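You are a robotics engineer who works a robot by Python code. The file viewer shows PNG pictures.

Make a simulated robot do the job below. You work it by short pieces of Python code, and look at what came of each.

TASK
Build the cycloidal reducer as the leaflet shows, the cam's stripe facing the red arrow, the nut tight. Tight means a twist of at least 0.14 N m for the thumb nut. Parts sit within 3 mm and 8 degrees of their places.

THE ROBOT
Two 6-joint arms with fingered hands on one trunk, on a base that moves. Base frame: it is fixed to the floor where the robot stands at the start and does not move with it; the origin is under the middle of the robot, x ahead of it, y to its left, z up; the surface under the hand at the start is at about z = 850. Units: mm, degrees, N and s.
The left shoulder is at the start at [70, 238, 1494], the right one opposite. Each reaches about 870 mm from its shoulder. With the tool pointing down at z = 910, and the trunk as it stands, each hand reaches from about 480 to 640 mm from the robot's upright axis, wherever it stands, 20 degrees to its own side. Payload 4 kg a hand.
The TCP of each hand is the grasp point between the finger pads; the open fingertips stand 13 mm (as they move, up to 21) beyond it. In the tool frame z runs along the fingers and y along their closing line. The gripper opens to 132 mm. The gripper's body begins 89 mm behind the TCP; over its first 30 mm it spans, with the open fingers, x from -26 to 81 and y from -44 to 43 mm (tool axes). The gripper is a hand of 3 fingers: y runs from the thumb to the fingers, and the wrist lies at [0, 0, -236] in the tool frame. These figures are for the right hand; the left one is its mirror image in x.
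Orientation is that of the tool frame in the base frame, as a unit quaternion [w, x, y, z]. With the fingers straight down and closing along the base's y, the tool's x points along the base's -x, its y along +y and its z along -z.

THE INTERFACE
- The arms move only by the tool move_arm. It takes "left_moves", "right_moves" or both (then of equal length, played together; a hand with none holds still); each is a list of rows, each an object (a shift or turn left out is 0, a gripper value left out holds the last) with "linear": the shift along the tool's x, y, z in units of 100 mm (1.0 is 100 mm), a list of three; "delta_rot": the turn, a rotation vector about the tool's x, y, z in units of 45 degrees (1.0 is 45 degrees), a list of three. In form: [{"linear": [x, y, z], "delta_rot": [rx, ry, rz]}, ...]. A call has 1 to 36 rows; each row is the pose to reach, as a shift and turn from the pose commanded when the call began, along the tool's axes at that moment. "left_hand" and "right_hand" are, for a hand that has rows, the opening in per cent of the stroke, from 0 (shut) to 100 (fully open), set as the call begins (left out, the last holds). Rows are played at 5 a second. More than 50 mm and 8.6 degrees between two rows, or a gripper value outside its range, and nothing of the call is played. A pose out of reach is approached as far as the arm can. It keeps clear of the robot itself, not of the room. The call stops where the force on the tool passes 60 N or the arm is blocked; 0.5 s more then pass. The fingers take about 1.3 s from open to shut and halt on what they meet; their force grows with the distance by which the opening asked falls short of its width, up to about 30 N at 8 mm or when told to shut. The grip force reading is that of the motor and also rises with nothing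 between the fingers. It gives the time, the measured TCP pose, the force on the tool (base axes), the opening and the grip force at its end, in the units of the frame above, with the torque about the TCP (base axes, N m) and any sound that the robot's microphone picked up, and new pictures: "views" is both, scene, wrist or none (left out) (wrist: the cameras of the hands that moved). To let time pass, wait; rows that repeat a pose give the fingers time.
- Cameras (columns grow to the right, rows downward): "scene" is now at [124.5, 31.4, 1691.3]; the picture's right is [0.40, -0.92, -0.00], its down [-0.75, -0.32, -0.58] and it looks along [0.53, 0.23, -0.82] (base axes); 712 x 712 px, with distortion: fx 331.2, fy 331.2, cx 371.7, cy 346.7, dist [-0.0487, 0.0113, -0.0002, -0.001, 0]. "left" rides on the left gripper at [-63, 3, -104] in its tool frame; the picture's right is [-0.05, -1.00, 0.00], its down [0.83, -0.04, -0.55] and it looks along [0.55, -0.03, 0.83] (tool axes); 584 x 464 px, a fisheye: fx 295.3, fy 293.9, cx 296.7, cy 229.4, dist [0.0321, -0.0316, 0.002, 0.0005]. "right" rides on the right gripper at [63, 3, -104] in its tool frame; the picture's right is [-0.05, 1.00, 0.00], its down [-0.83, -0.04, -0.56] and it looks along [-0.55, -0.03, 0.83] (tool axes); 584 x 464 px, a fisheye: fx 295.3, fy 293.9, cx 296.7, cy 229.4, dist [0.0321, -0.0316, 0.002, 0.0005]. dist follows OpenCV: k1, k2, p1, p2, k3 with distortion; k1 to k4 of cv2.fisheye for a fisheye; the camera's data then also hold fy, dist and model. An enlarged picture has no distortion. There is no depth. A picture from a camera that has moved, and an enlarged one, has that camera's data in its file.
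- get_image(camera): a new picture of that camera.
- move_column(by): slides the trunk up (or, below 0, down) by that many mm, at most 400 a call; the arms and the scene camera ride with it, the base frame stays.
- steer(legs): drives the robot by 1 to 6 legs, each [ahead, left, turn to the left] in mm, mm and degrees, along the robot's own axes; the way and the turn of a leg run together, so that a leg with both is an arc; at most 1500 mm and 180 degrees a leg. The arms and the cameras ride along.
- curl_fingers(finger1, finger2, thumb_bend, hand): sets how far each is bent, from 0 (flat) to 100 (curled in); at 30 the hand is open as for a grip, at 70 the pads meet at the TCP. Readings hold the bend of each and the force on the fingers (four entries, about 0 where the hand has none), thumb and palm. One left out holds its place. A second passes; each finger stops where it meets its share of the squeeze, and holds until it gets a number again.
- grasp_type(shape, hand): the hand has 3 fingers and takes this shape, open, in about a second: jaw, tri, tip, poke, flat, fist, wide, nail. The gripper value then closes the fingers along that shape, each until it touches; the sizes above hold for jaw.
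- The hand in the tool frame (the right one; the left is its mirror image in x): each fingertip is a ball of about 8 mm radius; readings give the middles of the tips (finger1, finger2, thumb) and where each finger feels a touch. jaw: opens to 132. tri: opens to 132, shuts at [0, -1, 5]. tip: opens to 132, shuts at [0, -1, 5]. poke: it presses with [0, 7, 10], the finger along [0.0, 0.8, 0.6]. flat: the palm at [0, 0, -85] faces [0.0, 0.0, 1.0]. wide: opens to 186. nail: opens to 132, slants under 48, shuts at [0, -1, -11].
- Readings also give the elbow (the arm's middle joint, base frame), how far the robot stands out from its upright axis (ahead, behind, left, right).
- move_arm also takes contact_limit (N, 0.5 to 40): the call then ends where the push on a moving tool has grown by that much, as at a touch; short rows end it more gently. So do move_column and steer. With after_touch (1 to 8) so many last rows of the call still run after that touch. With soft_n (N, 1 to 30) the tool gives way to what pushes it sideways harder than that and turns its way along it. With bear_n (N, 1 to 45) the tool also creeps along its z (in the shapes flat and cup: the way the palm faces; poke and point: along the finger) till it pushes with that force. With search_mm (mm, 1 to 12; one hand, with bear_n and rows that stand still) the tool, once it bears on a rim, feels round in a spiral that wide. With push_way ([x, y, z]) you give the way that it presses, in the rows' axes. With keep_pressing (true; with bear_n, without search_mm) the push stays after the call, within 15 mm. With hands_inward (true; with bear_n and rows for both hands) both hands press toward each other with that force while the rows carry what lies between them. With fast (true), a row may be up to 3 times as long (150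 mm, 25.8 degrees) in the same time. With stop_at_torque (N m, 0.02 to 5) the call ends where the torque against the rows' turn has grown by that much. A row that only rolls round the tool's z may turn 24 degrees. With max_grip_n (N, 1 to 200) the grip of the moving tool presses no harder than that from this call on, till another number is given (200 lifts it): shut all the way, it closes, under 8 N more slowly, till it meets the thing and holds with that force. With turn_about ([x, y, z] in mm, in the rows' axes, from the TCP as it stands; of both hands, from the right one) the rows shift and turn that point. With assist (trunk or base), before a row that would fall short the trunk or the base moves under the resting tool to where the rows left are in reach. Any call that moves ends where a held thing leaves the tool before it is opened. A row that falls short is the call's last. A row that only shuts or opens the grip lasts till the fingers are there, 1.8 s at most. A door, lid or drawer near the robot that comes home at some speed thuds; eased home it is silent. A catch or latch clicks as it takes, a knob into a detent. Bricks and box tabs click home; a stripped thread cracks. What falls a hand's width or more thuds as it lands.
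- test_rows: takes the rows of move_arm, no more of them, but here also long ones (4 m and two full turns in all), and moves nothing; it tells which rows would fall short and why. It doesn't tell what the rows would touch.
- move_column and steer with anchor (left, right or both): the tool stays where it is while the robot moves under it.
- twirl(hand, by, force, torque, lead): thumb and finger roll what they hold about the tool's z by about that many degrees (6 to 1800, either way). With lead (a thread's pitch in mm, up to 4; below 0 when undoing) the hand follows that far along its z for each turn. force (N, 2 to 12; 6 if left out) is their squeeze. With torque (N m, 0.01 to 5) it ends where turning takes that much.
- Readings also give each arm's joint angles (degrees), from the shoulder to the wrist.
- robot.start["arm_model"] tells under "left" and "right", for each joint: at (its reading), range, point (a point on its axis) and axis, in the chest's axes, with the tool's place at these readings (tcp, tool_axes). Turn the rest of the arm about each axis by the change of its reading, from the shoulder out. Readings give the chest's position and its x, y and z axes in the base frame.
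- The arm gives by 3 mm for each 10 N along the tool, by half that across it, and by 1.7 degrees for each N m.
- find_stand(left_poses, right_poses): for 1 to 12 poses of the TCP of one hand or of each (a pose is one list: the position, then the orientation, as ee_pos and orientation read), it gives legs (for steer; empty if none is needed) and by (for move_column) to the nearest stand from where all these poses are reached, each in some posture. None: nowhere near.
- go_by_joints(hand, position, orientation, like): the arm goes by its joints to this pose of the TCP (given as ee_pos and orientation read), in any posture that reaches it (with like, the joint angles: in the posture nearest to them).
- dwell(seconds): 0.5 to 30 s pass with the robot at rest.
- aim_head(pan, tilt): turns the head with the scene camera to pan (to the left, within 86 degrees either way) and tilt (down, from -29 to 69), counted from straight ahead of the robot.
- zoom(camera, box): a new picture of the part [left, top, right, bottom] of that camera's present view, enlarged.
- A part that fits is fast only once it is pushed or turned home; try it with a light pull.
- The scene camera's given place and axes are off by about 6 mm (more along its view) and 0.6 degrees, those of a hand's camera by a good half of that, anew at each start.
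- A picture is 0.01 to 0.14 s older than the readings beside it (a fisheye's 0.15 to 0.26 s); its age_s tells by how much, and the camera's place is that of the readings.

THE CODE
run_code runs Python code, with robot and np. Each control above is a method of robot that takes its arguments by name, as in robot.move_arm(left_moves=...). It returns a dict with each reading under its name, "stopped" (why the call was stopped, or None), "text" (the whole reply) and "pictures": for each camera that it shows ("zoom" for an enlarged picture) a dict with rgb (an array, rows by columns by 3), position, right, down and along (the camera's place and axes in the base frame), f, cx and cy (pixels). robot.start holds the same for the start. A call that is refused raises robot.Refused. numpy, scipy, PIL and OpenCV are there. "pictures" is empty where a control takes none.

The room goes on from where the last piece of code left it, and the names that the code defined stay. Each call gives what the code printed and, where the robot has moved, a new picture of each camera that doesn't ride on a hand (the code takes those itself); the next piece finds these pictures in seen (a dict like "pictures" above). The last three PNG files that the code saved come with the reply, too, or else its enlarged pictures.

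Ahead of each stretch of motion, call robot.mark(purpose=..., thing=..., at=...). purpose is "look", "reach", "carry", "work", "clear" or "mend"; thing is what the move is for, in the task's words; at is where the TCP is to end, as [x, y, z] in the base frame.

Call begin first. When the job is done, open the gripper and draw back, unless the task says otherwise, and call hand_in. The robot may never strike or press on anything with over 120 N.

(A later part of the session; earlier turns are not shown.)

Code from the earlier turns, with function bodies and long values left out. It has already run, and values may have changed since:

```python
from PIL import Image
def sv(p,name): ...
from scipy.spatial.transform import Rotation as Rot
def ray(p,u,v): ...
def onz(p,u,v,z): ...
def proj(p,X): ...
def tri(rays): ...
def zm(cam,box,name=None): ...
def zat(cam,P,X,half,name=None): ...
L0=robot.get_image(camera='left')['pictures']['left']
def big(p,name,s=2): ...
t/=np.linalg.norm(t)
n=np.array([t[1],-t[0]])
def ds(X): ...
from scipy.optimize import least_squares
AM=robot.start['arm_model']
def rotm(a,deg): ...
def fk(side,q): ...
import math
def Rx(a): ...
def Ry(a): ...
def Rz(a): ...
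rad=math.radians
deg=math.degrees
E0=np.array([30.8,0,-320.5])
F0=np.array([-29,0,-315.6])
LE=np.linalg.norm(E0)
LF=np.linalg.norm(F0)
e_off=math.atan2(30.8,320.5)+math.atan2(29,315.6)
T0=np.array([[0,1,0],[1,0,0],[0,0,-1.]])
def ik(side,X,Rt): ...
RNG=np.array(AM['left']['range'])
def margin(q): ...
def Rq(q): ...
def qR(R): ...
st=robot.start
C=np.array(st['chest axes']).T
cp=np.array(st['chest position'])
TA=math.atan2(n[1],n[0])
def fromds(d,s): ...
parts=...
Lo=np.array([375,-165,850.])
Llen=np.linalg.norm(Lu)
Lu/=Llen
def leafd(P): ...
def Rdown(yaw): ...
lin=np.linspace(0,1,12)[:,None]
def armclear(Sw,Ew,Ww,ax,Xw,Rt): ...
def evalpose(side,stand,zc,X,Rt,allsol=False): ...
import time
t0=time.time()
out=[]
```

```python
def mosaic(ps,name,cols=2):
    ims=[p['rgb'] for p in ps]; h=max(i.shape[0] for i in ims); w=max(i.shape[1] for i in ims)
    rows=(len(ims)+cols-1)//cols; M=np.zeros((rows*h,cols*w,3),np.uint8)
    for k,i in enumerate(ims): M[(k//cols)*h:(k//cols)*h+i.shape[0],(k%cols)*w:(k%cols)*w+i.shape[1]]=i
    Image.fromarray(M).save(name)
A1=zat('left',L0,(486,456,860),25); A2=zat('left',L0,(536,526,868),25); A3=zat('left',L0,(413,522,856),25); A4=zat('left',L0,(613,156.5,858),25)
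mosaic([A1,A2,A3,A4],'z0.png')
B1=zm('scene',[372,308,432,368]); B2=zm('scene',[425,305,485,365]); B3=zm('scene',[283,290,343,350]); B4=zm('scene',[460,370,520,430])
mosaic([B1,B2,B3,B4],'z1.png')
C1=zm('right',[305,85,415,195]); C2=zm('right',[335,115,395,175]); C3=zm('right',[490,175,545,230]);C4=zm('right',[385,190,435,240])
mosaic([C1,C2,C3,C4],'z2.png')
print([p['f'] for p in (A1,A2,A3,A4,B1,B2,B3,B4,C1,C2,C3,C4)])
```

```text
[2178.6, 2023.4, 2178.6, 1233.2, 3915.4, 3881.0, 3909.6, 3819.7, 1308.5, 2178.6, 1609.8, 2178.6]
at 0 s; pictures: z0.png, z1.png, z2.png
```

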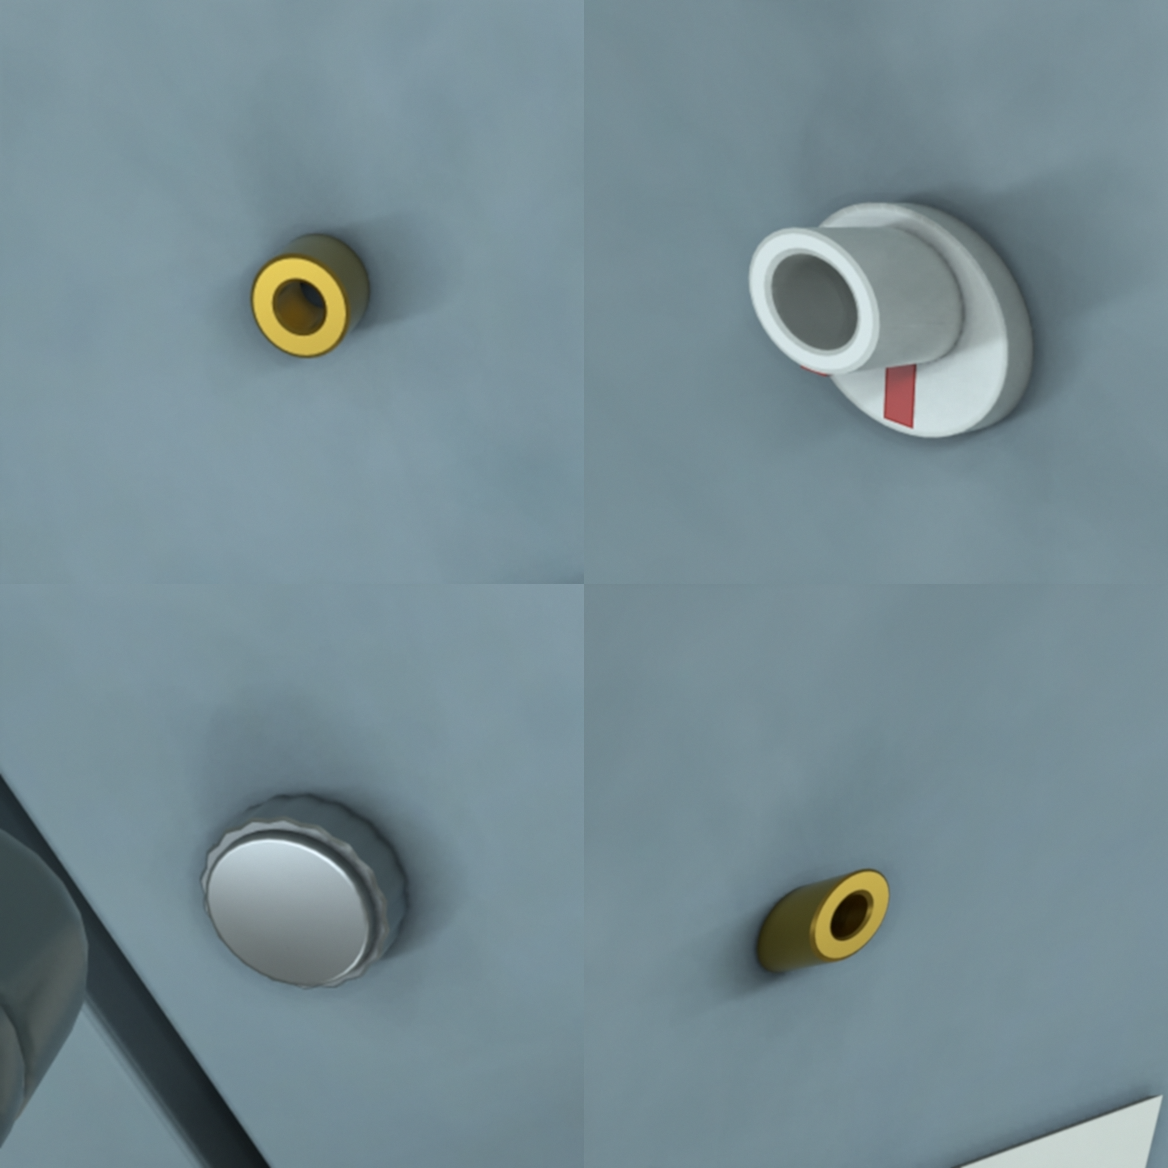

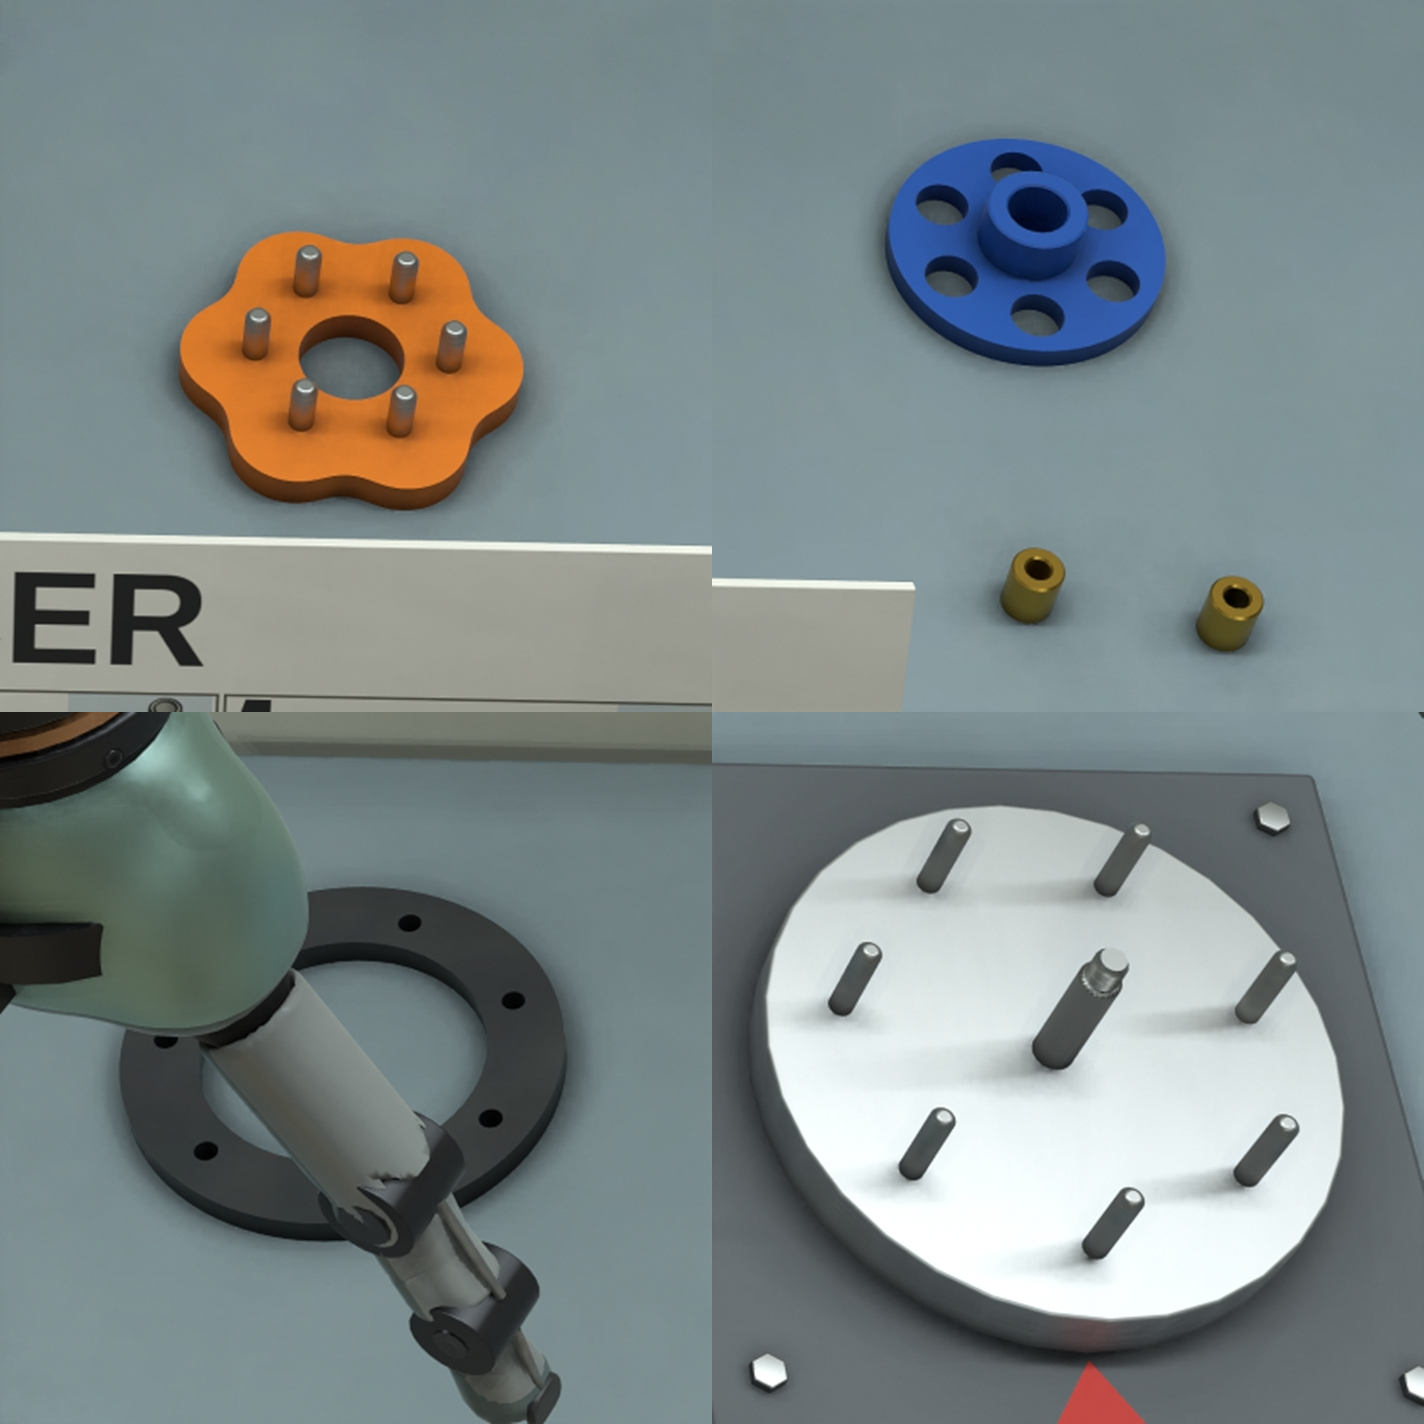

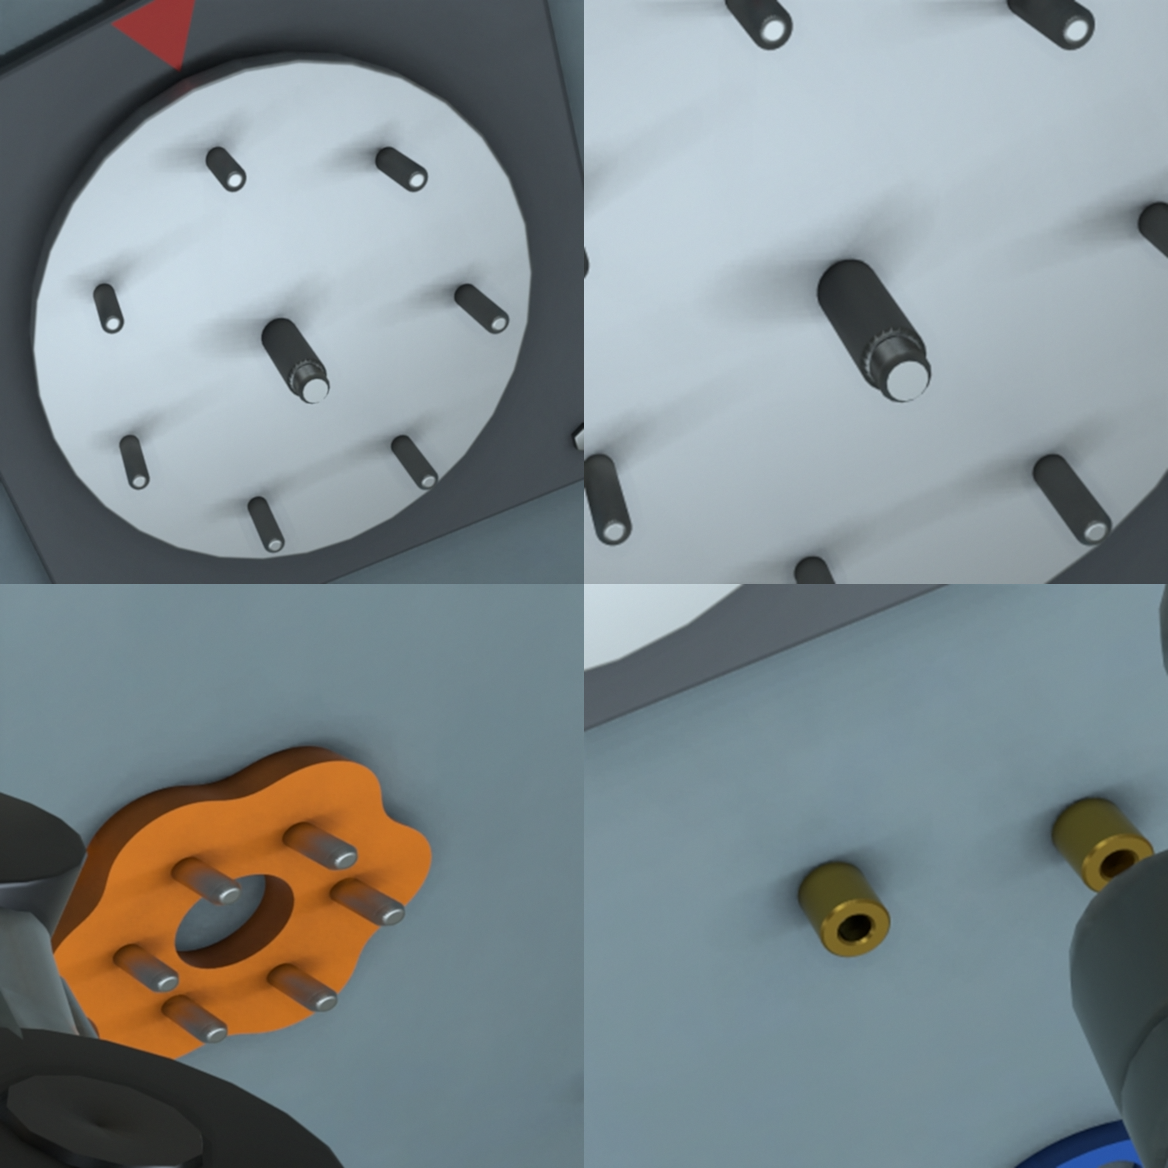

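```python
from scipy.ndimage import map_coordinates, gaussian_filter
from PIL import ImageDraw
def circ(c,r,a0=0,a1=360,N=72,R=None):
    a=np.radians(np.linspace(a0,a1,N,endpoint=False)); P=np.stack([np.cos(a),np.sin(a),0*a],1)*r
    if R is not None: P=P@R.T
    return P+np.array(c,float)
def overlay(p,curves,cols=None,name=None,s=1):
    im=Image.fromarray(p['rgb']); 
    if s!=1: im=im.resize((im.width*s,im.height*s),Image.LANCZOS)
    dr=ImageDraw.Draw(im)
    for k,cv in enumerate(curves):
        uv=np.atleast_2d(proj(p,cv)); uv=(uv+0.5)*s-0.5
        col=(cols[k] if cols else (255,0,0))
        for u,v in uv: dr.ellipse([u-.8,v-.8,u+.8,v+.8],fill=col)
    if name: im.save(name)
    return {'rgb':np.array(im)}
def edgefind(p,uv,nrm,w,sig=1.0):
    key='_g%.1f'%sig
    if key not in p: p[key]=np.stack([gaussian_filter(p['rgb'][...,k].astype(float),sig) for k in range(3)],-1)
    G=p[key]; ss=np.arange(-w-1,w+1.01,0.5)
    pts=uv[:,None,:]+ss[None,:,None]*nrm[:,None,:]
    prof=np.stack([map_coordinates(G[...,k],[pts[...,1],pts[...,0]],order=1,mode='nearest') for k in range(3)],-1)
    g=np.linalg.norm(prof[:,2:]-prof[:,:-2],axis=-1); s2=ss[1:-1]
    gw=g*np.exp(-0.5*(s2/(w*1.0))**2)
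    i=np.clip(gw.argmax(1),1,len(s2)-2); k=np.arange(len(uv))
    a,b,c=g[k,i-1],g[k,i],g[k,i+1]; den=a-2*b+c
    off=np.where(den<-1e-6,0.5*(a-c)/np.where(den<-1e-6,den,-1),0).clip(-1,1)
    H,W=G.shape[:2]; ok=(uv[:,0]>3)&(uv[:,0]<W-4)&(uv[:,1]>3)&(uv[:,1]<H-4)
    return s2[i]+off*0.5, b*ok
def fitcurves(fun,x0,ws=(10,6,4,3),thr=2.0,prior=None,verbose=False):
    """fun(x)-> list of (picture, Nx3 points along a curve[, mask])"""
    x=np.array(x0,float)
    for w in ws:
        tg=[]
        for it in fun(x):
            p,cv=it[0],it[1]; uv=proj(p,cv); d=np.gradient(uv,axis=0); d/=np.linalg.norm(d,axis=1)[:,None]+1e-9
            nr=np.stack([d[:,1],-d[:,0]],1); s_,g=edgefind(p,uv,nr,w)
            ok=g>thr
            if len(it)>2: ok&=it[2]
            tg.append((uv+nr*s_[:,None],nr,ok))
        def res(x):
            r=[(((proj(it[0],it[1])-q)*nr).sum(1))[ok] for it,(q,nr,ok) in zip(fun(x),tg)]
            if prior is not None: r.append(prior(x))
            return np.concatenate(r)
        so=least_squares(res,x,loss='cauchy',f_scale=max(0.7,w/5)); x=so.x
    r=res(x)
    return x,(round(float(np.median(np.abs(r))),2),len(r))
def circ_from(p,uvs,z):
    P=np.array([onz(p,u,v,z) for u,v in uvs]); A=np.c_[2*P[:,:2],np.ones(len(P))]; s=np.linalg.lstsq(A,(P[:,:2]**2).sum(1),rcond=None)[0]
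    return np.array([s[0],s[1],z]),math.sqrt(s[2]+s[0]**2+s[1]**2)
def height(p,uv_bot,uv_top,z0):
    B=onz(p,*uv_bot,z0); o,d=ray(p,*uv_top); k=((B-o)[:2]@d[:2])/(d[:2]@d[:2]); return (o+k*d)[2]-z0
print('roller top',circ_from(A1,[(252,300),(305,357),(349,310),(295,254)],866),'bore',circ_from(A1,[(272,303),(302,335),(327,310),(297,278)],866),'bot',circ_from(A1,[(290,246),(318,234),(352,250),(369,290)],850))
o=lambda L,dx,dy:[(u-dx,v-dy) for u,v in L]
print('cam top',circ_from(A2,o([(749,285),(795,228),(880,320),(835,374)],584,0),885),'bore',circ_from(A2,o([(771,290),(802,253),(858,315),(826,350)],584,0),885))
print('cam disc bottom',circ_from(A2,o([(900,203),(980,240),(1032,340),(1000,422)],584,0),850),'top',circ_from(A2,o([(865,203),(960,255),(1007,360),(935,436),(835,380)],584,0),858))
print('stripe',onz(A2,901-584,366,858),onz(A2,898-584,423,858))
print('nut',circ_from(A3,o([(208,895),(270,838),(371,925),(315,986)],0,584),862),circ_from(A3,o([(240,812),(300,793),(370,820),(408,900)],0,584),850))
print('disc',circ_from(B1,[(180,355),(280,232),(430,240),(523,370),(425,487),(275,478)],858),'hole',circ_from(B1,[(299,357),(351,315),(404,358),(352,400)],858),'pins',circ_from(B1,[(305,287),(402,293),(450,363),(399,427),(301,421),(255,350)],858), 'h',height(B1,(405,510),(407,489),850),height(B1,(450,363),(455,328),858))
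print('blue',circ_from(B2,o([(889,232),(1005,139),(1165,255),(1040,351)],712,0),856),'hub',circ_from(B2,o([(987,208),(1035,170),(1088,212),(1040,249)],712,0),870),'bore',circ_from(B2,o([(1007,208),(1037,186),(1068,210),(1040,232)],712,0),870),'holes',circ_from(B2,o([(942,205),(951,276),(1037,315),(1113,281),(1102,210)],712,0),856),circ_from(B2,o([(1010,314),(1036,294),(1064,316),(1038,336)],712,0),856),height(B2,(1040-712,365),(1042-712,351),850),height(B2,(1032-712,279),(1038-712,249),856))
print('ring',circ_from(B3,o([(120,1075),(360,887),(565,1040),(300,1226)],0,712),856),circ_from(B3,o([(202,1075),(340,945),(488,1045),(430,975)],0,712),856),circ_from(B3,o([(410,923),(513,1000),(490,1118),(206,1151)],0,712),856),height(B3,(300,1240-712),(299,1226-712),850))
print('roller h',height(B2,(1027-712,604),(1039-712,569),850))
print('boss',circ_from(C1,[(34,345),(300,60),(531,275),(250,558)],870),'pin feet',circ_from(C1,[(218,159),(388,159),(466,295),(401,445),(258,506),(129,446),(104,295)],870),height(C1,(388,159),(416,179),870),height(C1,(401,445),(428,481),870),height(C1,(278,336),(315,390),870))
```

```text
roller top (array([487.52, 454.72, 866.  ]), 6.7137098583861095) bore (array([487.44, 454.87, 866.  ]), 3.76104039104127) bot (array([487.47, 454.74, 850.  ]), 6.514587043941879)
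cam top (array([538.52, 529.17, 885.  ]), 7.8854444217045465) bore (array([538.54, 529.18, 885.  ]), 5.236382493769225)
cam disc bottom (array([534.81, 530.66, 850.  ]), 14.063573788713311) top (array([534.97, 530.79, 858.  ]), 13.575467664367993)
stripe [529.87 532.34 858.  ] [522.77 534.48 858.  ]
nut (array([411.12, 522.22, 862.  ]), 12.58998291819119) (array([411.99, 522.08, 850.  ]), 14.802183380989778)
disc (array([733.55, 193.2 , 858.  ]), 45.510050075507145) hole (array([733.08, 193.1 , 858.  ]), 14.016470494487836) pins (array([733.5 , 193.07, 858.  ]), 25.794536431223914) h 9.511571787018624 15.318176346638893
blue (array([847.78,  62.31, 856.  ]), 37.68414950428788) hub (array([848.33,  62.3 , 870.  ]), 13.868273849970985) bore (array([848.46,  62.31, 870.  ]), 8.229753627568801) holes (array([847.93,  62.3 , 856.  ]), 25.446079661007328) (array([824.37,  52.95, 856.  ]), 7.300822240750071) 5.940710259914226 12.679232978081586
ring (array([692.63, 493.17, 856.  ]), 61.62154413789845) (array([691.47, 492.85, 856.  ]), 39.19394759588742) (array([693.03, 493.37, 856.  ]), 49.35277998485827) 5.942197724624862
roller h 16.15207819696809
boss (array([ 643.21, -101.97,  870.  ]), 69.13721198663212) pin feet (array([ 643.64, -101.88,  870.  ]), 51.44992900237404) 26.109317550377682 27.27578014898836 46.26627362436784
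at 0 s; pictures: none, as the robot has not moved
```

```python
parts=dict(base=(640,-101,895),r1=(487,455,862),r2=(488,392,862),r3=(614,157,862),a=(795,337,862),b=(686,326,862),c=(742,24,862),d=(756,-26,862),cam=(538,529,876),nut=(412,522,860),disc=(737,188,862),blue=(852,54,864),ring=(697,486,860))
ZC=list(range(1494,1180,-25))
def feas(stand,v,hover=60,mm=4,clmin=18,extra=[]):
    ok=[]
    for zc in ZC:
        good=True
        for X in [np.array(v,float),np.array(v)+[0,0,hover]]+extra:
            r=[x for x in evalpose('left',stand,zc,X,Rdown(22)) if x[2][1]<82 and x[0]>mm and x[1]>clmin and x[2][3]>24]
            if not r: good=False;break
        if good: ok.append(zc)
    return ok
bx=[np.array(parts['base'])+[50*math.cos(a),50*math.sin(a),30] for a in (0,1.57,3.14,4.71)]
t0=time.time(); out=[]
for d0 in [70,100,130]:
  for s0 in range(-260,-40,40):
    for h in range(-70,-35,5):
        xy=fromds(d0,s0); stand=(xy[0],xy[1],h+deg(TA))
        fb=feas(stand,parts['base'],extra=bx)
        if not fb: continue
        F={k:(fb if k=='base' else feas(stand,v)) for k,v in parts.items()}
        nok=sum(bool(f) for f in F.values())
        common=max(sum(zc in f for f in F.values()) for zc in fb)
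        out.append((nok,common,d0,s0,h,{k:((f[-1],f[0]) if f else None) for k,f in F.items()}))
print(time.time()-t0)
out.sort(key=lambda x:(-x[0],-x[1]))
for x in out[:14]: print(x)
```

```text
15.314778327941895
(9, 8, 130, -100, -60, {'base': (1494, 1494), 'r1': None, 'r2': None, 'r3': (1444, 1494), 'a': (1419, 1494), 'b': (1494, 1494), 'c': (1494, 1494), 'd': (1494, 1494), 'cam': None, 'nut': None, 'disc': (1419, 1494), 'blue': (1444, 1494), 'ring': (1469, 1469)})
(9, 7, 100, -140, -40, {'base': (1494, 1494), 'r1': (1494, 1494), 'r2': None, 'r3': None, 'a': (1394, 1394), 'b': (1444, 1494), 'c': (1494, 1494), 'd': (1469, 1494), 'cam': (1469, 1494), 'nut': None, 'disc': (1469, 1494), 'blue': None, 'ring': (1369, 1394)})
(9, 7, 130, -140, -60, {'base': (1494, 1494), 'r1': None, 'r2': None, 'r3': (1469, 1494), 'a': (1444, 1469), 'b': (1494, 1494), 'c': (1494, 1494), 'd': (1494, 1494), 'cam': None, 'nut': None, 'disc': (1444, 1494), 'blue': (1444, 1494), 'ring': (1444, 1444)})
(9, 6, 100, -60, -65, {'base': (1494, 1494), 'r1': None, 'r2': None, 'r3': (1444, 1494), 'a': (1419, 1444), 'b': (1494, 1494), 'c': (1494, 1494), 'd': (1494, 1494), 'cam': None, 'nut': None, 'disc': (1419, 1494), 'blue': (1419, 1444), 'ring': (1444, 1444)})
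(9, 6, 130, -60, -60, {'base': (1494, 1494), 'r1': None, 'r2': None, 'r3': (1419, 1444), 'a': (1394, 1494), 'b': (1469, 1494), 'c': (1494, 1494), 'd': (1494, 1494), 'cam': None, 'nut': None, 'disc': (1369, 1494), 'blue': (1444, 1444), 'ring': (1469, 1469)})
(9, 5, 100, -60, -60, {'base': (1494, 1494), 'r1': None, 'r2': None, 'r3': (1419, 1419), 'a': (1369, 1444), 'b': (1469, 1494), 'c': (1494, 1494), 'd': (1494, 1494), 'cam': None, 'nut': None, 'disc': (1344, 1494), 'blue': (1419, 1419), 'ring': (1444, 1444)})
(8, 7, 100, -220, -55, {'base': (1469, 1494), 'r1': None, 'r2': None, 'r3': (1494, 1494), 'a': (1394, 1394), 'b': (1469, 1494), 'c': (1494, 1494), 'd': (1494, 1494), 'cam': None, 'nut': None, 'disc': (1444, 1494), 'blue': (1444, 1494), 'ring': None})
(8, 7, 100, -180, -60, {'base': (1494, 1494), 'r1': None, 'r2': None, 'r3': (1494, 1494), 'a': (1419, 1419), 'b': (1494, 1494), 'c': (1469, 1494), 'd': (1494, 1494), 'cam': None, 'nut': None, 'disc': (1469, 1494), 'blue': (1444, 1494), 'ring': None})
(8, 6, 70, -220, -55, {'base': (1469, 1494), 'r1': None, 'r2': None, 'r3': (1494, 1494), 'a': (1344, 1344), 'b': (1469, 1494), 'c': (1494, 1494), 'd': (1494, 1494), 'cam': None, 'nut': None, 'disc': (1419, 1494), 'blue': (1444, 1444), 'ring': None})
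(8, 6, 70, -180, -60, {'base': (1469, 1494), 'r1': None, 'r2': None, 'r3': (1494, 1494), 'a': (1369, 1369), 'b': (1469, 1494), 'c': (1469, 1494), 'd': (1494, 1494), 'cam': None, 'nut': None, 'disc': (1444, 1494), 'blue': (1419, 1444), 'ring': None})
(8, 6, 70, -180, -55, {'base': (1469, 1494), 'r1': None, 'r2': None, 'r3': (1469, 1494), 'a': (1344, 1369), 'b': (1469, 1494), 'c': (1494, 1494), 'd': (1494, 1494), 'cam': None, 'nut': None, 'disc': (1394, 1494), 'blue': (1419, 1444), 'ring': None})
(8, 6, 70, -140, -65, {'base': (1494, 1494), 'r1': None, 'r2': None, 'r3': (1494, 1494), 'a': (1394, 1394), 'b': (1494, 1494), 'c': (1444, 1494), 'd': (1469, 1494), 'cam': None, 'nut': None, 'disc': (1444, 1494), 'blue': (1419, 1444), 'ring': None})
(8, 6, 70, -140, -60, {'base': (1494, 1494), 'r1': None, 'r2': None, 'r3': (1469, 1494), 'a': (1369, 1394), 'b': (1469, 1494), 'c': (1494, 1494), 'd': (1494, 1494), 'cam': None, 'nut': None, 'disc': (1419, 1494), 'blue': (1419, 1419), 'ring': None})
(8, 6, 70, -100, -65, {'base': (1494, 1494), 'r1': None, 'r2': None, 'r3': (1469, 1494), 'a': (1394, 1394), 'b': (1494, 1494), 'c': (1469, 1494), 'd': (1494, 1494), 'cam': None, 'nut': None, 'disc': (1444, 1494), 'blue': (1419, 1419), 'ring': None})
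at 0 s; pictures: none, as the robot has not moved
```

```python
def show(stand,keys,zc=1494,dzs=(0,60),Rt=None):
    for k in keys:
        for dz in dzs:
            X=np.array(parts[k])+[0,0,dz]
            x,y,h=stand; C=Rz(rad(h)); cp=np.array([x,y,zc])+C@np.array([3.2,0.7,0]); R_=Rdown(22) if Rt is None else Rt
            s=[x for x in ik('left',C.T@(X-cp),C.T@R_) if x[0][5]<0 and x[0][1]<90]
            if not s: print(k,dz,'none'); continue
            q,E,W,ax=s[0]; print(k,dz,np.round(q),'clear',round(armclear(C@np.array([65.7,237.6,0.6])+cp,C@E+cp,C@W+cp,C@ax,X,R_)),'elbow',np.round(ds(C@E+cp)))
def mk(d0,s0,h): xy=fromds(d0,s0); return (xy[0],xy[1],h+deg(TA))
for a_ in [(130,-100,-55),(130,-150,-45)]:
    print(a_); show(mk(*a_),list(parts))
```

```text
(130, -100, -55)
base 0 [  4.  -4.   0.  82.  -4. -87. 145.] clear 40 elbow [ 378.  -77. 1178.]
base 60 [  4.  -5.   0.  94.  -5. -98. 144.] clear 60 elbow [ 372.  -77. 1178.]
r1 0 [-64.  58.   0.  76.  88. -22. 111.] clear 47 elbow [ 506.  251. 1392.]
r1 60 none
r2 0 [-64.  57.   0.  87.  62. -25. 139.] clear 19 elbow [ 504.  251. 1391.]
r2 60 none
r3 0 [-23.  32.   0.  93.  31. -69. 146.] clear 12 elbow [ 458.  143. 1233.]
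r3 60 [-29.  42.   0. 106.  38. -73. 155.] clear 55 elbow [ 490.  174. 1270.]
a 0 [ 21.  42.   0.  18.  48. -57.  95.] clear 123 elbow [ 608.   11. 1285.]
a 60 [  2.  51.   0.  50.  57. -67. 112.] clear 125 elbow [ 590.   94. 1294.]
b 0 [-22.  50.   0.  68.  60. -55. 124.] clear 98 elbow [ 537.  160. 1291.]
b 60 [-35.  64.   0.  81.  70. -51. 135.] clear 160 elbow [ 569.  191. 1363.]
c 0 [ 11.  16.   0.  65.  16. -77. 138.] clear 17 elbow [ 488.  -42. 1198.]
c 60 [  8.  19.   0.  79.  19. -88. 141.] clear 23 elbow [ 492.  -20. 1199.]
d 0 [ 19.  11.   0.  56.  11. -75. 138.] clear 22 elbow [ 489.  -91. 1206.]
d 60 [ 15.  13.   0.  72.  12. -87. 141.] clear 27 elbow [ 487.  -72. 1201.]
cam 0 [-53.  59.   0.  55. 112. -33.  81.] clear 103 elbow [ 522.  232. 1370.]
cam 60 [-86.  80.   0.  70. 169. -20.  55.] clear 138 elbow [ 593.  205. 1460.]
nut 0 [-67.  51.   0.  65. 119. -20.  72.] clear 35 elbow [ 469.  265. 1387.]
nut 60 [-89.  66.   0.  79. 174. -11.  36.] clear 47 elbow [ 530.  254. 1461.]
disc 0 [ -3.  35.   0.  68.  38. -69. 131.] clear 50 elbow [ 526.   71. 1231.]
disc 60 [ -8.  43.   0.  81.  44. -76. 139.] clear 77 elbow [ 541.  107. 1257.]
blue 0 none
blue 60 [ 30.  23.   0.  45.  20. -78. 128.] clear 79 elbow [ 566.  -93. 1254.]
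ring 0 none
ring 60 [-25.  62.   0.  45.  90. -53.  94.] clear 171 elbow [ 576.  173. 1346.]
(130, -150, -45)
base 0 [  4. -10.   0.  82. -10. -86. 136.] clear 60 elbow [ 341. -107. 1182.]
base 60 [  3. -13.   0.  94. -13. -97. 134.] clear 82 elbow [ 331. -112. 1184.]
r1 0 [-53.  59.   0.  71.  85. -31. 103.] clear 38 elbow [ 460.  244. 1370.]
r1 60 none
r2 0 [-54.  58.   0.  84.  66. -33. 125.] clear 21 elbow [ 454.  247. 1371.]
r2 60 none
r3 0 [-17.  27.   0.  91.  27. -73. 135.] clear -5 elbow [ 411.  113. 1213.]
r3 60 [-21.  35.   0. 103.  33. -80. 142.] clear 40 elbow [ 429.  146. 1238.]
a 0 none
a 60 [ 18.  43.   0.  41.  43. -71. 102.] clear 107 elbow [ 574.   51. 1281.]
b 0 [ -8.  44.   0.  62.  50. -62. 113.] clear 69 elbow [ 501.  129. 1261.]
b 60 [-18.  54.   0.  77.  58. -65. 123.] clear 115 elbow [ 511.  173. 1306.]
c 0 [ 14.  10.   0.  62.  10. -77. 130.] clear 9 elbow [ 463.  -69. 1196.]
c 60 [ 12.  11.   0.  77.  11. -89. 132.] clear 26 elbow [ 459.  -52. 1193.]
d 0 [ 21.   5.   0.  54.   4. -75. 132.] clear 19 elbow [ 467. -114. 1208.]
d 60 [ 18.   5.   0.  70.   5. -88. 133.] clear 31 elbow [ 458.  -99. 1200.]
cam 0 [-35.  58.   0.  47.  96. -44.  79.] clear 85 elbow [ 487.  213. 1337.]
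cam 60 [-64.  76.   0.  64. 126. -31.  79.] clear 138 elbow [ 528.  229. 1433.]
nut 0 [-57.  55.   0.  59. 110. -28.  72.] clear 29 elbow [ 436.  253. 1369.]
nut 60 [-84.  73.   0.  74. 156. -15.  51.] clear 47 elbow [ 503.  249. 1454.]
disc 0 [  6.  29.   0.  64.  30. -72. 122.] clear 38 elbow [ 497.   37. 1218.]
disc 60 [  1.  34.   0.  78.  35. -81. 128.] clear 51 elbow [ 500.   71. 1230.]
blue 0 none
blue 60 [ 36.  15.   0.  39.  13. -76. 122.] clear 84 elbow [ 553. -117. 1263.]
ring 0 none
ring 60 [  2.  55.   0.  33.  68. -62.  84.] clear 134 elbow [ 559.  130. 1312.]
at 0 s; pictures: none, as the robot has not moved
```

```python
def ikc(stand,zc,X,Rt,side='left'):
    x,y,h=stand; C=Rz(rad(h)); cp=np.array([x,y,zc])+C@np.array([3.2,0.7,0]); X=np.array(X,float); sg=1 if side=='left' else -1
    s=[x for x in ik(side,C.T@(X-cp),C.T@Rt) if x[0][5]<0 and x[0][1]<90]
    if not s: return None
    q,E,W,ax=s[0]; R2=C@Ry(-rad(q[0]))@Rx(sg*rad(q[1])); R4=R2@Ry(-rad(q[3]))
    Sw=C@np.array([65.7,237.6*sg,0.6])+cp; Ew=C@E+cp; Ww=C@W+cp; axw=C@ax
    U=Sw+np.linspace(0,290,8)[:,None]*(-R2[:,2]); Fo=Ww+np.linspace(40,280,9)[:,None]*R4[:,2]
    pts=np.vstack([U,Fo,Ew+R2[:,1]*np.linspace(-25,25,3)[:,None],Ww+axw*np.linspace(-22,22,3)[:,None],Ww+(X-Ww)*np.linspace(0.15,0.7,5)[:,None]])
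    rr=np.r_[[50]*8,[42,42,34,34,42,46,48,48,48],[56]*3,[38]*3,[42,42,42,45,45]]
    dd=leafd(pts)-rr
    return q,dd.min(),int(dd.argmin()),Ew
def score(stand,zc,k,hover=35):
    Xs=[np.array(parts[k],float),np.array(parts[k])+[0,0,hover]] if k!='base' else [np.array(parts[k],float)+[50*math.cos(a),50*math.sin(a),z] for a in (0.4,2.0,3.5,5.1) for z in (-15,65)]
    sc=999
    for X in Xs:
        r=ikc(stand,zc,X,Rdown(22))
        if r is None: return -100
        q,cl,_,_=r; m=margin(q); m[6]=999
        sc=min(sc,cl,m.min()*4,(q[3]-18)*3,(80-q[1])*3,(-q[5]-15)*3)
    return sc
t0=time.time(); G={}
for d0 in [100,140]:
  for s0 in range(-420,120,40):
    for h in range(-70,5,10):
        stand=mk(d0,s0,h)
        G[d0,s0,h]={k:max((round(score(stand,zc,k)),zc) for zc in ([1494] if k in('r1','r2','r3','nut','base') else [1494,1450,1400,1350])) for k in parts}
print(time.time()-t0)
def best(keys,N=4):
    o=sorted(G,key=lambda g:-min(G[g][k][0] for k in keys))
    for g in o[:N]: print(g,{k:G[g][k] for k in keys})
    print()
best(list(parts)); best(['base','c','d','r3','a','b','disc','blue']); best(['base','c','d','blue']); best(['r1','r2','cam','nut','ring']); best(['r1','r2','r3','a','b','disc','cam','nut','ring'])
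```

```text
7.7277750968933105
(100, -180, -40) {'base': (17, 1494), 'r1': (25, 1494), 'r2': (12, 1494), 'r3': (-10, 1494), 'a': (10, 1400), 'b': (45, 1494), 'c': (-1, 1494), 'd': (16, 1494), 'cam': (25, 1450), 'nut': (24, 1494), 'disc': (25, 1494), 'blue': (16, 1400), 'ring': (11, 1350)}
(140, -180, -40) {'base': (-11, 1494), 'r1': (20, 1494), 'r2': (13, 1494), 'r3': (-9, 1494), 'a': (42, 1450), 'b': (48, 1494), 'c': (-12, 1494), 'd': (-3, 1494), 'cam': (46, 1494), 'nut': (3, 1494), 'disc': (15, 1494), 'blue': (33, 1450), 'ring': (44, 1400)}
(140, -220, -40) {'base': (5, 1494), 'r1': (23, 1494), 'r2': (0, 1494), 'r3': (1, 1494), 'a': (27, 1450), 'b': (57, 1494), 'c': (-15, 1494), 'd': (-9, 1494), 'cam': (16, 1450), 'nut': (20, 1494), 'disc': (22, 1494), 'blue': (22, 1450), 'ring': (35, 1400)}
(100, -140, -40) {'base': (4, 1494), 'r1': (25, 1494), 'r2': (9, 1494), 'r3': (-16, 1494), 'a': (20, 1400), 'b': (38, 1494), 'c': (10, 1494), 'd': (27, 1494), 'cam': (55, 1494), 'nut': (26, 1494), 'disc': (25, 1494), 'blue': (-13, 1350), 'ring': (23, 1400)}

(140, -340, -50) {'base': (14, 1494), 'c': (35, 1494), 'd': (14, 1494), 'r3': (7, 1494), 'a': (28, 1400), 'b': (54, 1494), 'disc': (58, 1494), 'blue': (63, 1494)}
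(100, -300, -50) {'base': (16, 1494), 'c': (17, 1494), 'd': (3, 1494), 'r3': (36, 1494), 'a': (25, 1350), 'b': (30, 1450), 'disc': (71, 1494), 'blue': (45, 1494)}
(100, 60, -70) {'base': (2, 1494), 'c': (41, 1494), 'd': (22, 1450), 'r3': (16, 1494), 'a': (47, 1400), 'b': (67, 1494), 'disc': (63, 1494), 'blue': (11, 1350)}
(100, -60, -60) {'base': (1, 1494), 'c': (12, 1494), 'd': (20, 1494), 'r3': (14, 1494), 'a': (51, 1400), 'b': (67, 1494), 'disc': (53, 1494), 'blue': (13, 1400)}

(100, -380, -50) {'base': (30, 1494), 'c': (44, 1450), 'd': (27, 1494), 'blue': (57, 1494)}
(140, -380, -50) {'base': (24, 1494), 'c': (52, 1450), 'd': (39, 1400), 'blue': (72, 1494)}
(100, -300, -60) {'base': (23, 1494), 'c': (64, 1494), 'd': (45, 1450), 'blue': (77, 1494)}
(140, -340, -60) {'base': (23, 1494), 'c': (63, 1494), 'd': (68, 1494), 'blue': (78, 1494)}

(100, -180, -40) {'r1': (25, 1494), 'r2': (12, 1494), 'cam': (25, 1450), 'nut': (24, 1494), 'ring': (11, 1350)}
(100, -140, -40) {'r1': (25, 1494), 'r2': (9, 1494), 'cam': (55, 1494), 'nut': (26, 1494), 'ring': (23, 1400)}
(140, -260, -30) {'r1': (18, 1494), 'r2': (5, 1494), 'cam': (34, 1450), 'nut': (7, 1494), 'ring': (16, 1350)}
(100, -100, -40) {'r1': (23, 1494), 'r2': (4, 1494), 'cam': (55, 1494), 'nut': (20, 1494), 'ring': (29, 1400)}

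(140, -220, -40) {'r1': (23, 1494), 'r2': (0, 1494), 'r3': (1, 1494), 'a': (27, 1450), 'b': (57, 1494), 'disc': (22, 1494), 'cam': (16, 1450), 'nut': (20, 1494), 'ring': (35, 1400)}
(140, -180, -40) {'r1': (20, 1494), 'r2': (13, 1494), 'r3': (-9, 1494), 'a': (42, 1450), 'b': (48, 1494), 'disc': (15, 1494), 'cam': (46, 1494), 'nut': (3, 1494), 'ring': (44, 1400)}
(100, -180, -40) {'r1': (25, 1494), 'r2': (12, 1494), 'r3': (-10, 1494), 'a': (10, 1400), 'b': (45, 1494), 'disc': (25, 1494), 'cam': (25, 1450), 'nut': (24, 1494), 'ring': (11, 1350)}
(140, -260, -30) {'r1': (18, 1494), 'r2': (5, 1494), 'r3': (-11, 1494), 'a': (28, 1400), 'b': (38, 1494), 'disc': (12, 1494), 'cam': (34, 1450), 'nut': (7, 1494), 'ring': (16, 1350)}
at 0 s; pictures: none, as the robot has not moved
```

```python
def spheres(side,stand,zc,X,Rt):
    x,y,h=stand; C=Rz(rad(h)); cp=np.array([x,y,zc])+C@np.array([3.2,0.7,0]); X=np.array(X,float); sg=1 if side=='left' else -1
    s=[x for x in ik(side,C.T@(X-cp),C.T@Rt) if x[0][5]<0 and x[0][1]<90]
    if not s: return None
    q,E,W,ax=s[0]; R2=C@Ry(-rad(q[0]))@Rx(sg*rad(q[1])); R4=R2@Ry(-rad(q[3]))
    Sw=C@np.array([65.7,237.6*sg,0.6])+cp; Ew=C@E+cp; Ww=C@W+cp; axw=C@ax
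    U=Sw+np.linspace(0,290,8)[:,None]*(-R2[:,2]); Fo=Ww+np.linspace(40,280,9)[:,None]*R4[:,2]
    pts=np.vstack([U,Fo,Ew+R2[:,1]*np.linspace(-25,25,3)[:,None],Ww+axw*np.linspace(-22,22,3)[:,None],Ww+(X-Ww)*np.linspace(0.15,0.7,5)[:,None]])
    rr=np.r_[[50]*8,[42,42,34,34,42,46,48,48,48],[56]*3,[38]*3,[42,42,42,45,45]]
    return q,pts,rr
def sphcurves(p,pts,rr):
    out=[]
    for c,r in zip(pts,rr):
        z=c-p['position']; z/=np.linalg.norm(z); x=np.cross(z,[0,0,1.]); x/=np.linalg.norm(x); y=np.cross(z,x)
        out.append(circ(c,r,N=90,R=np.stack([x,y,z],1)))
    return out
for side,box in [('left',[120,215,350,460]),('right',[500,240,712,580])]:
    q,pts,rr=spheres(side,(0.6,0.4,-0.1),1493.8,st[side+'_ee_pos'],Rq(st[side+'_orientation']))
    p=zm('scene',box); overlay(p,sphcurves(p,pts[6:],rr[6:]),name=f'z_{side}.png',s=2)
```

```text
at 0 s; pictures: z_left.png, z_right.png
```

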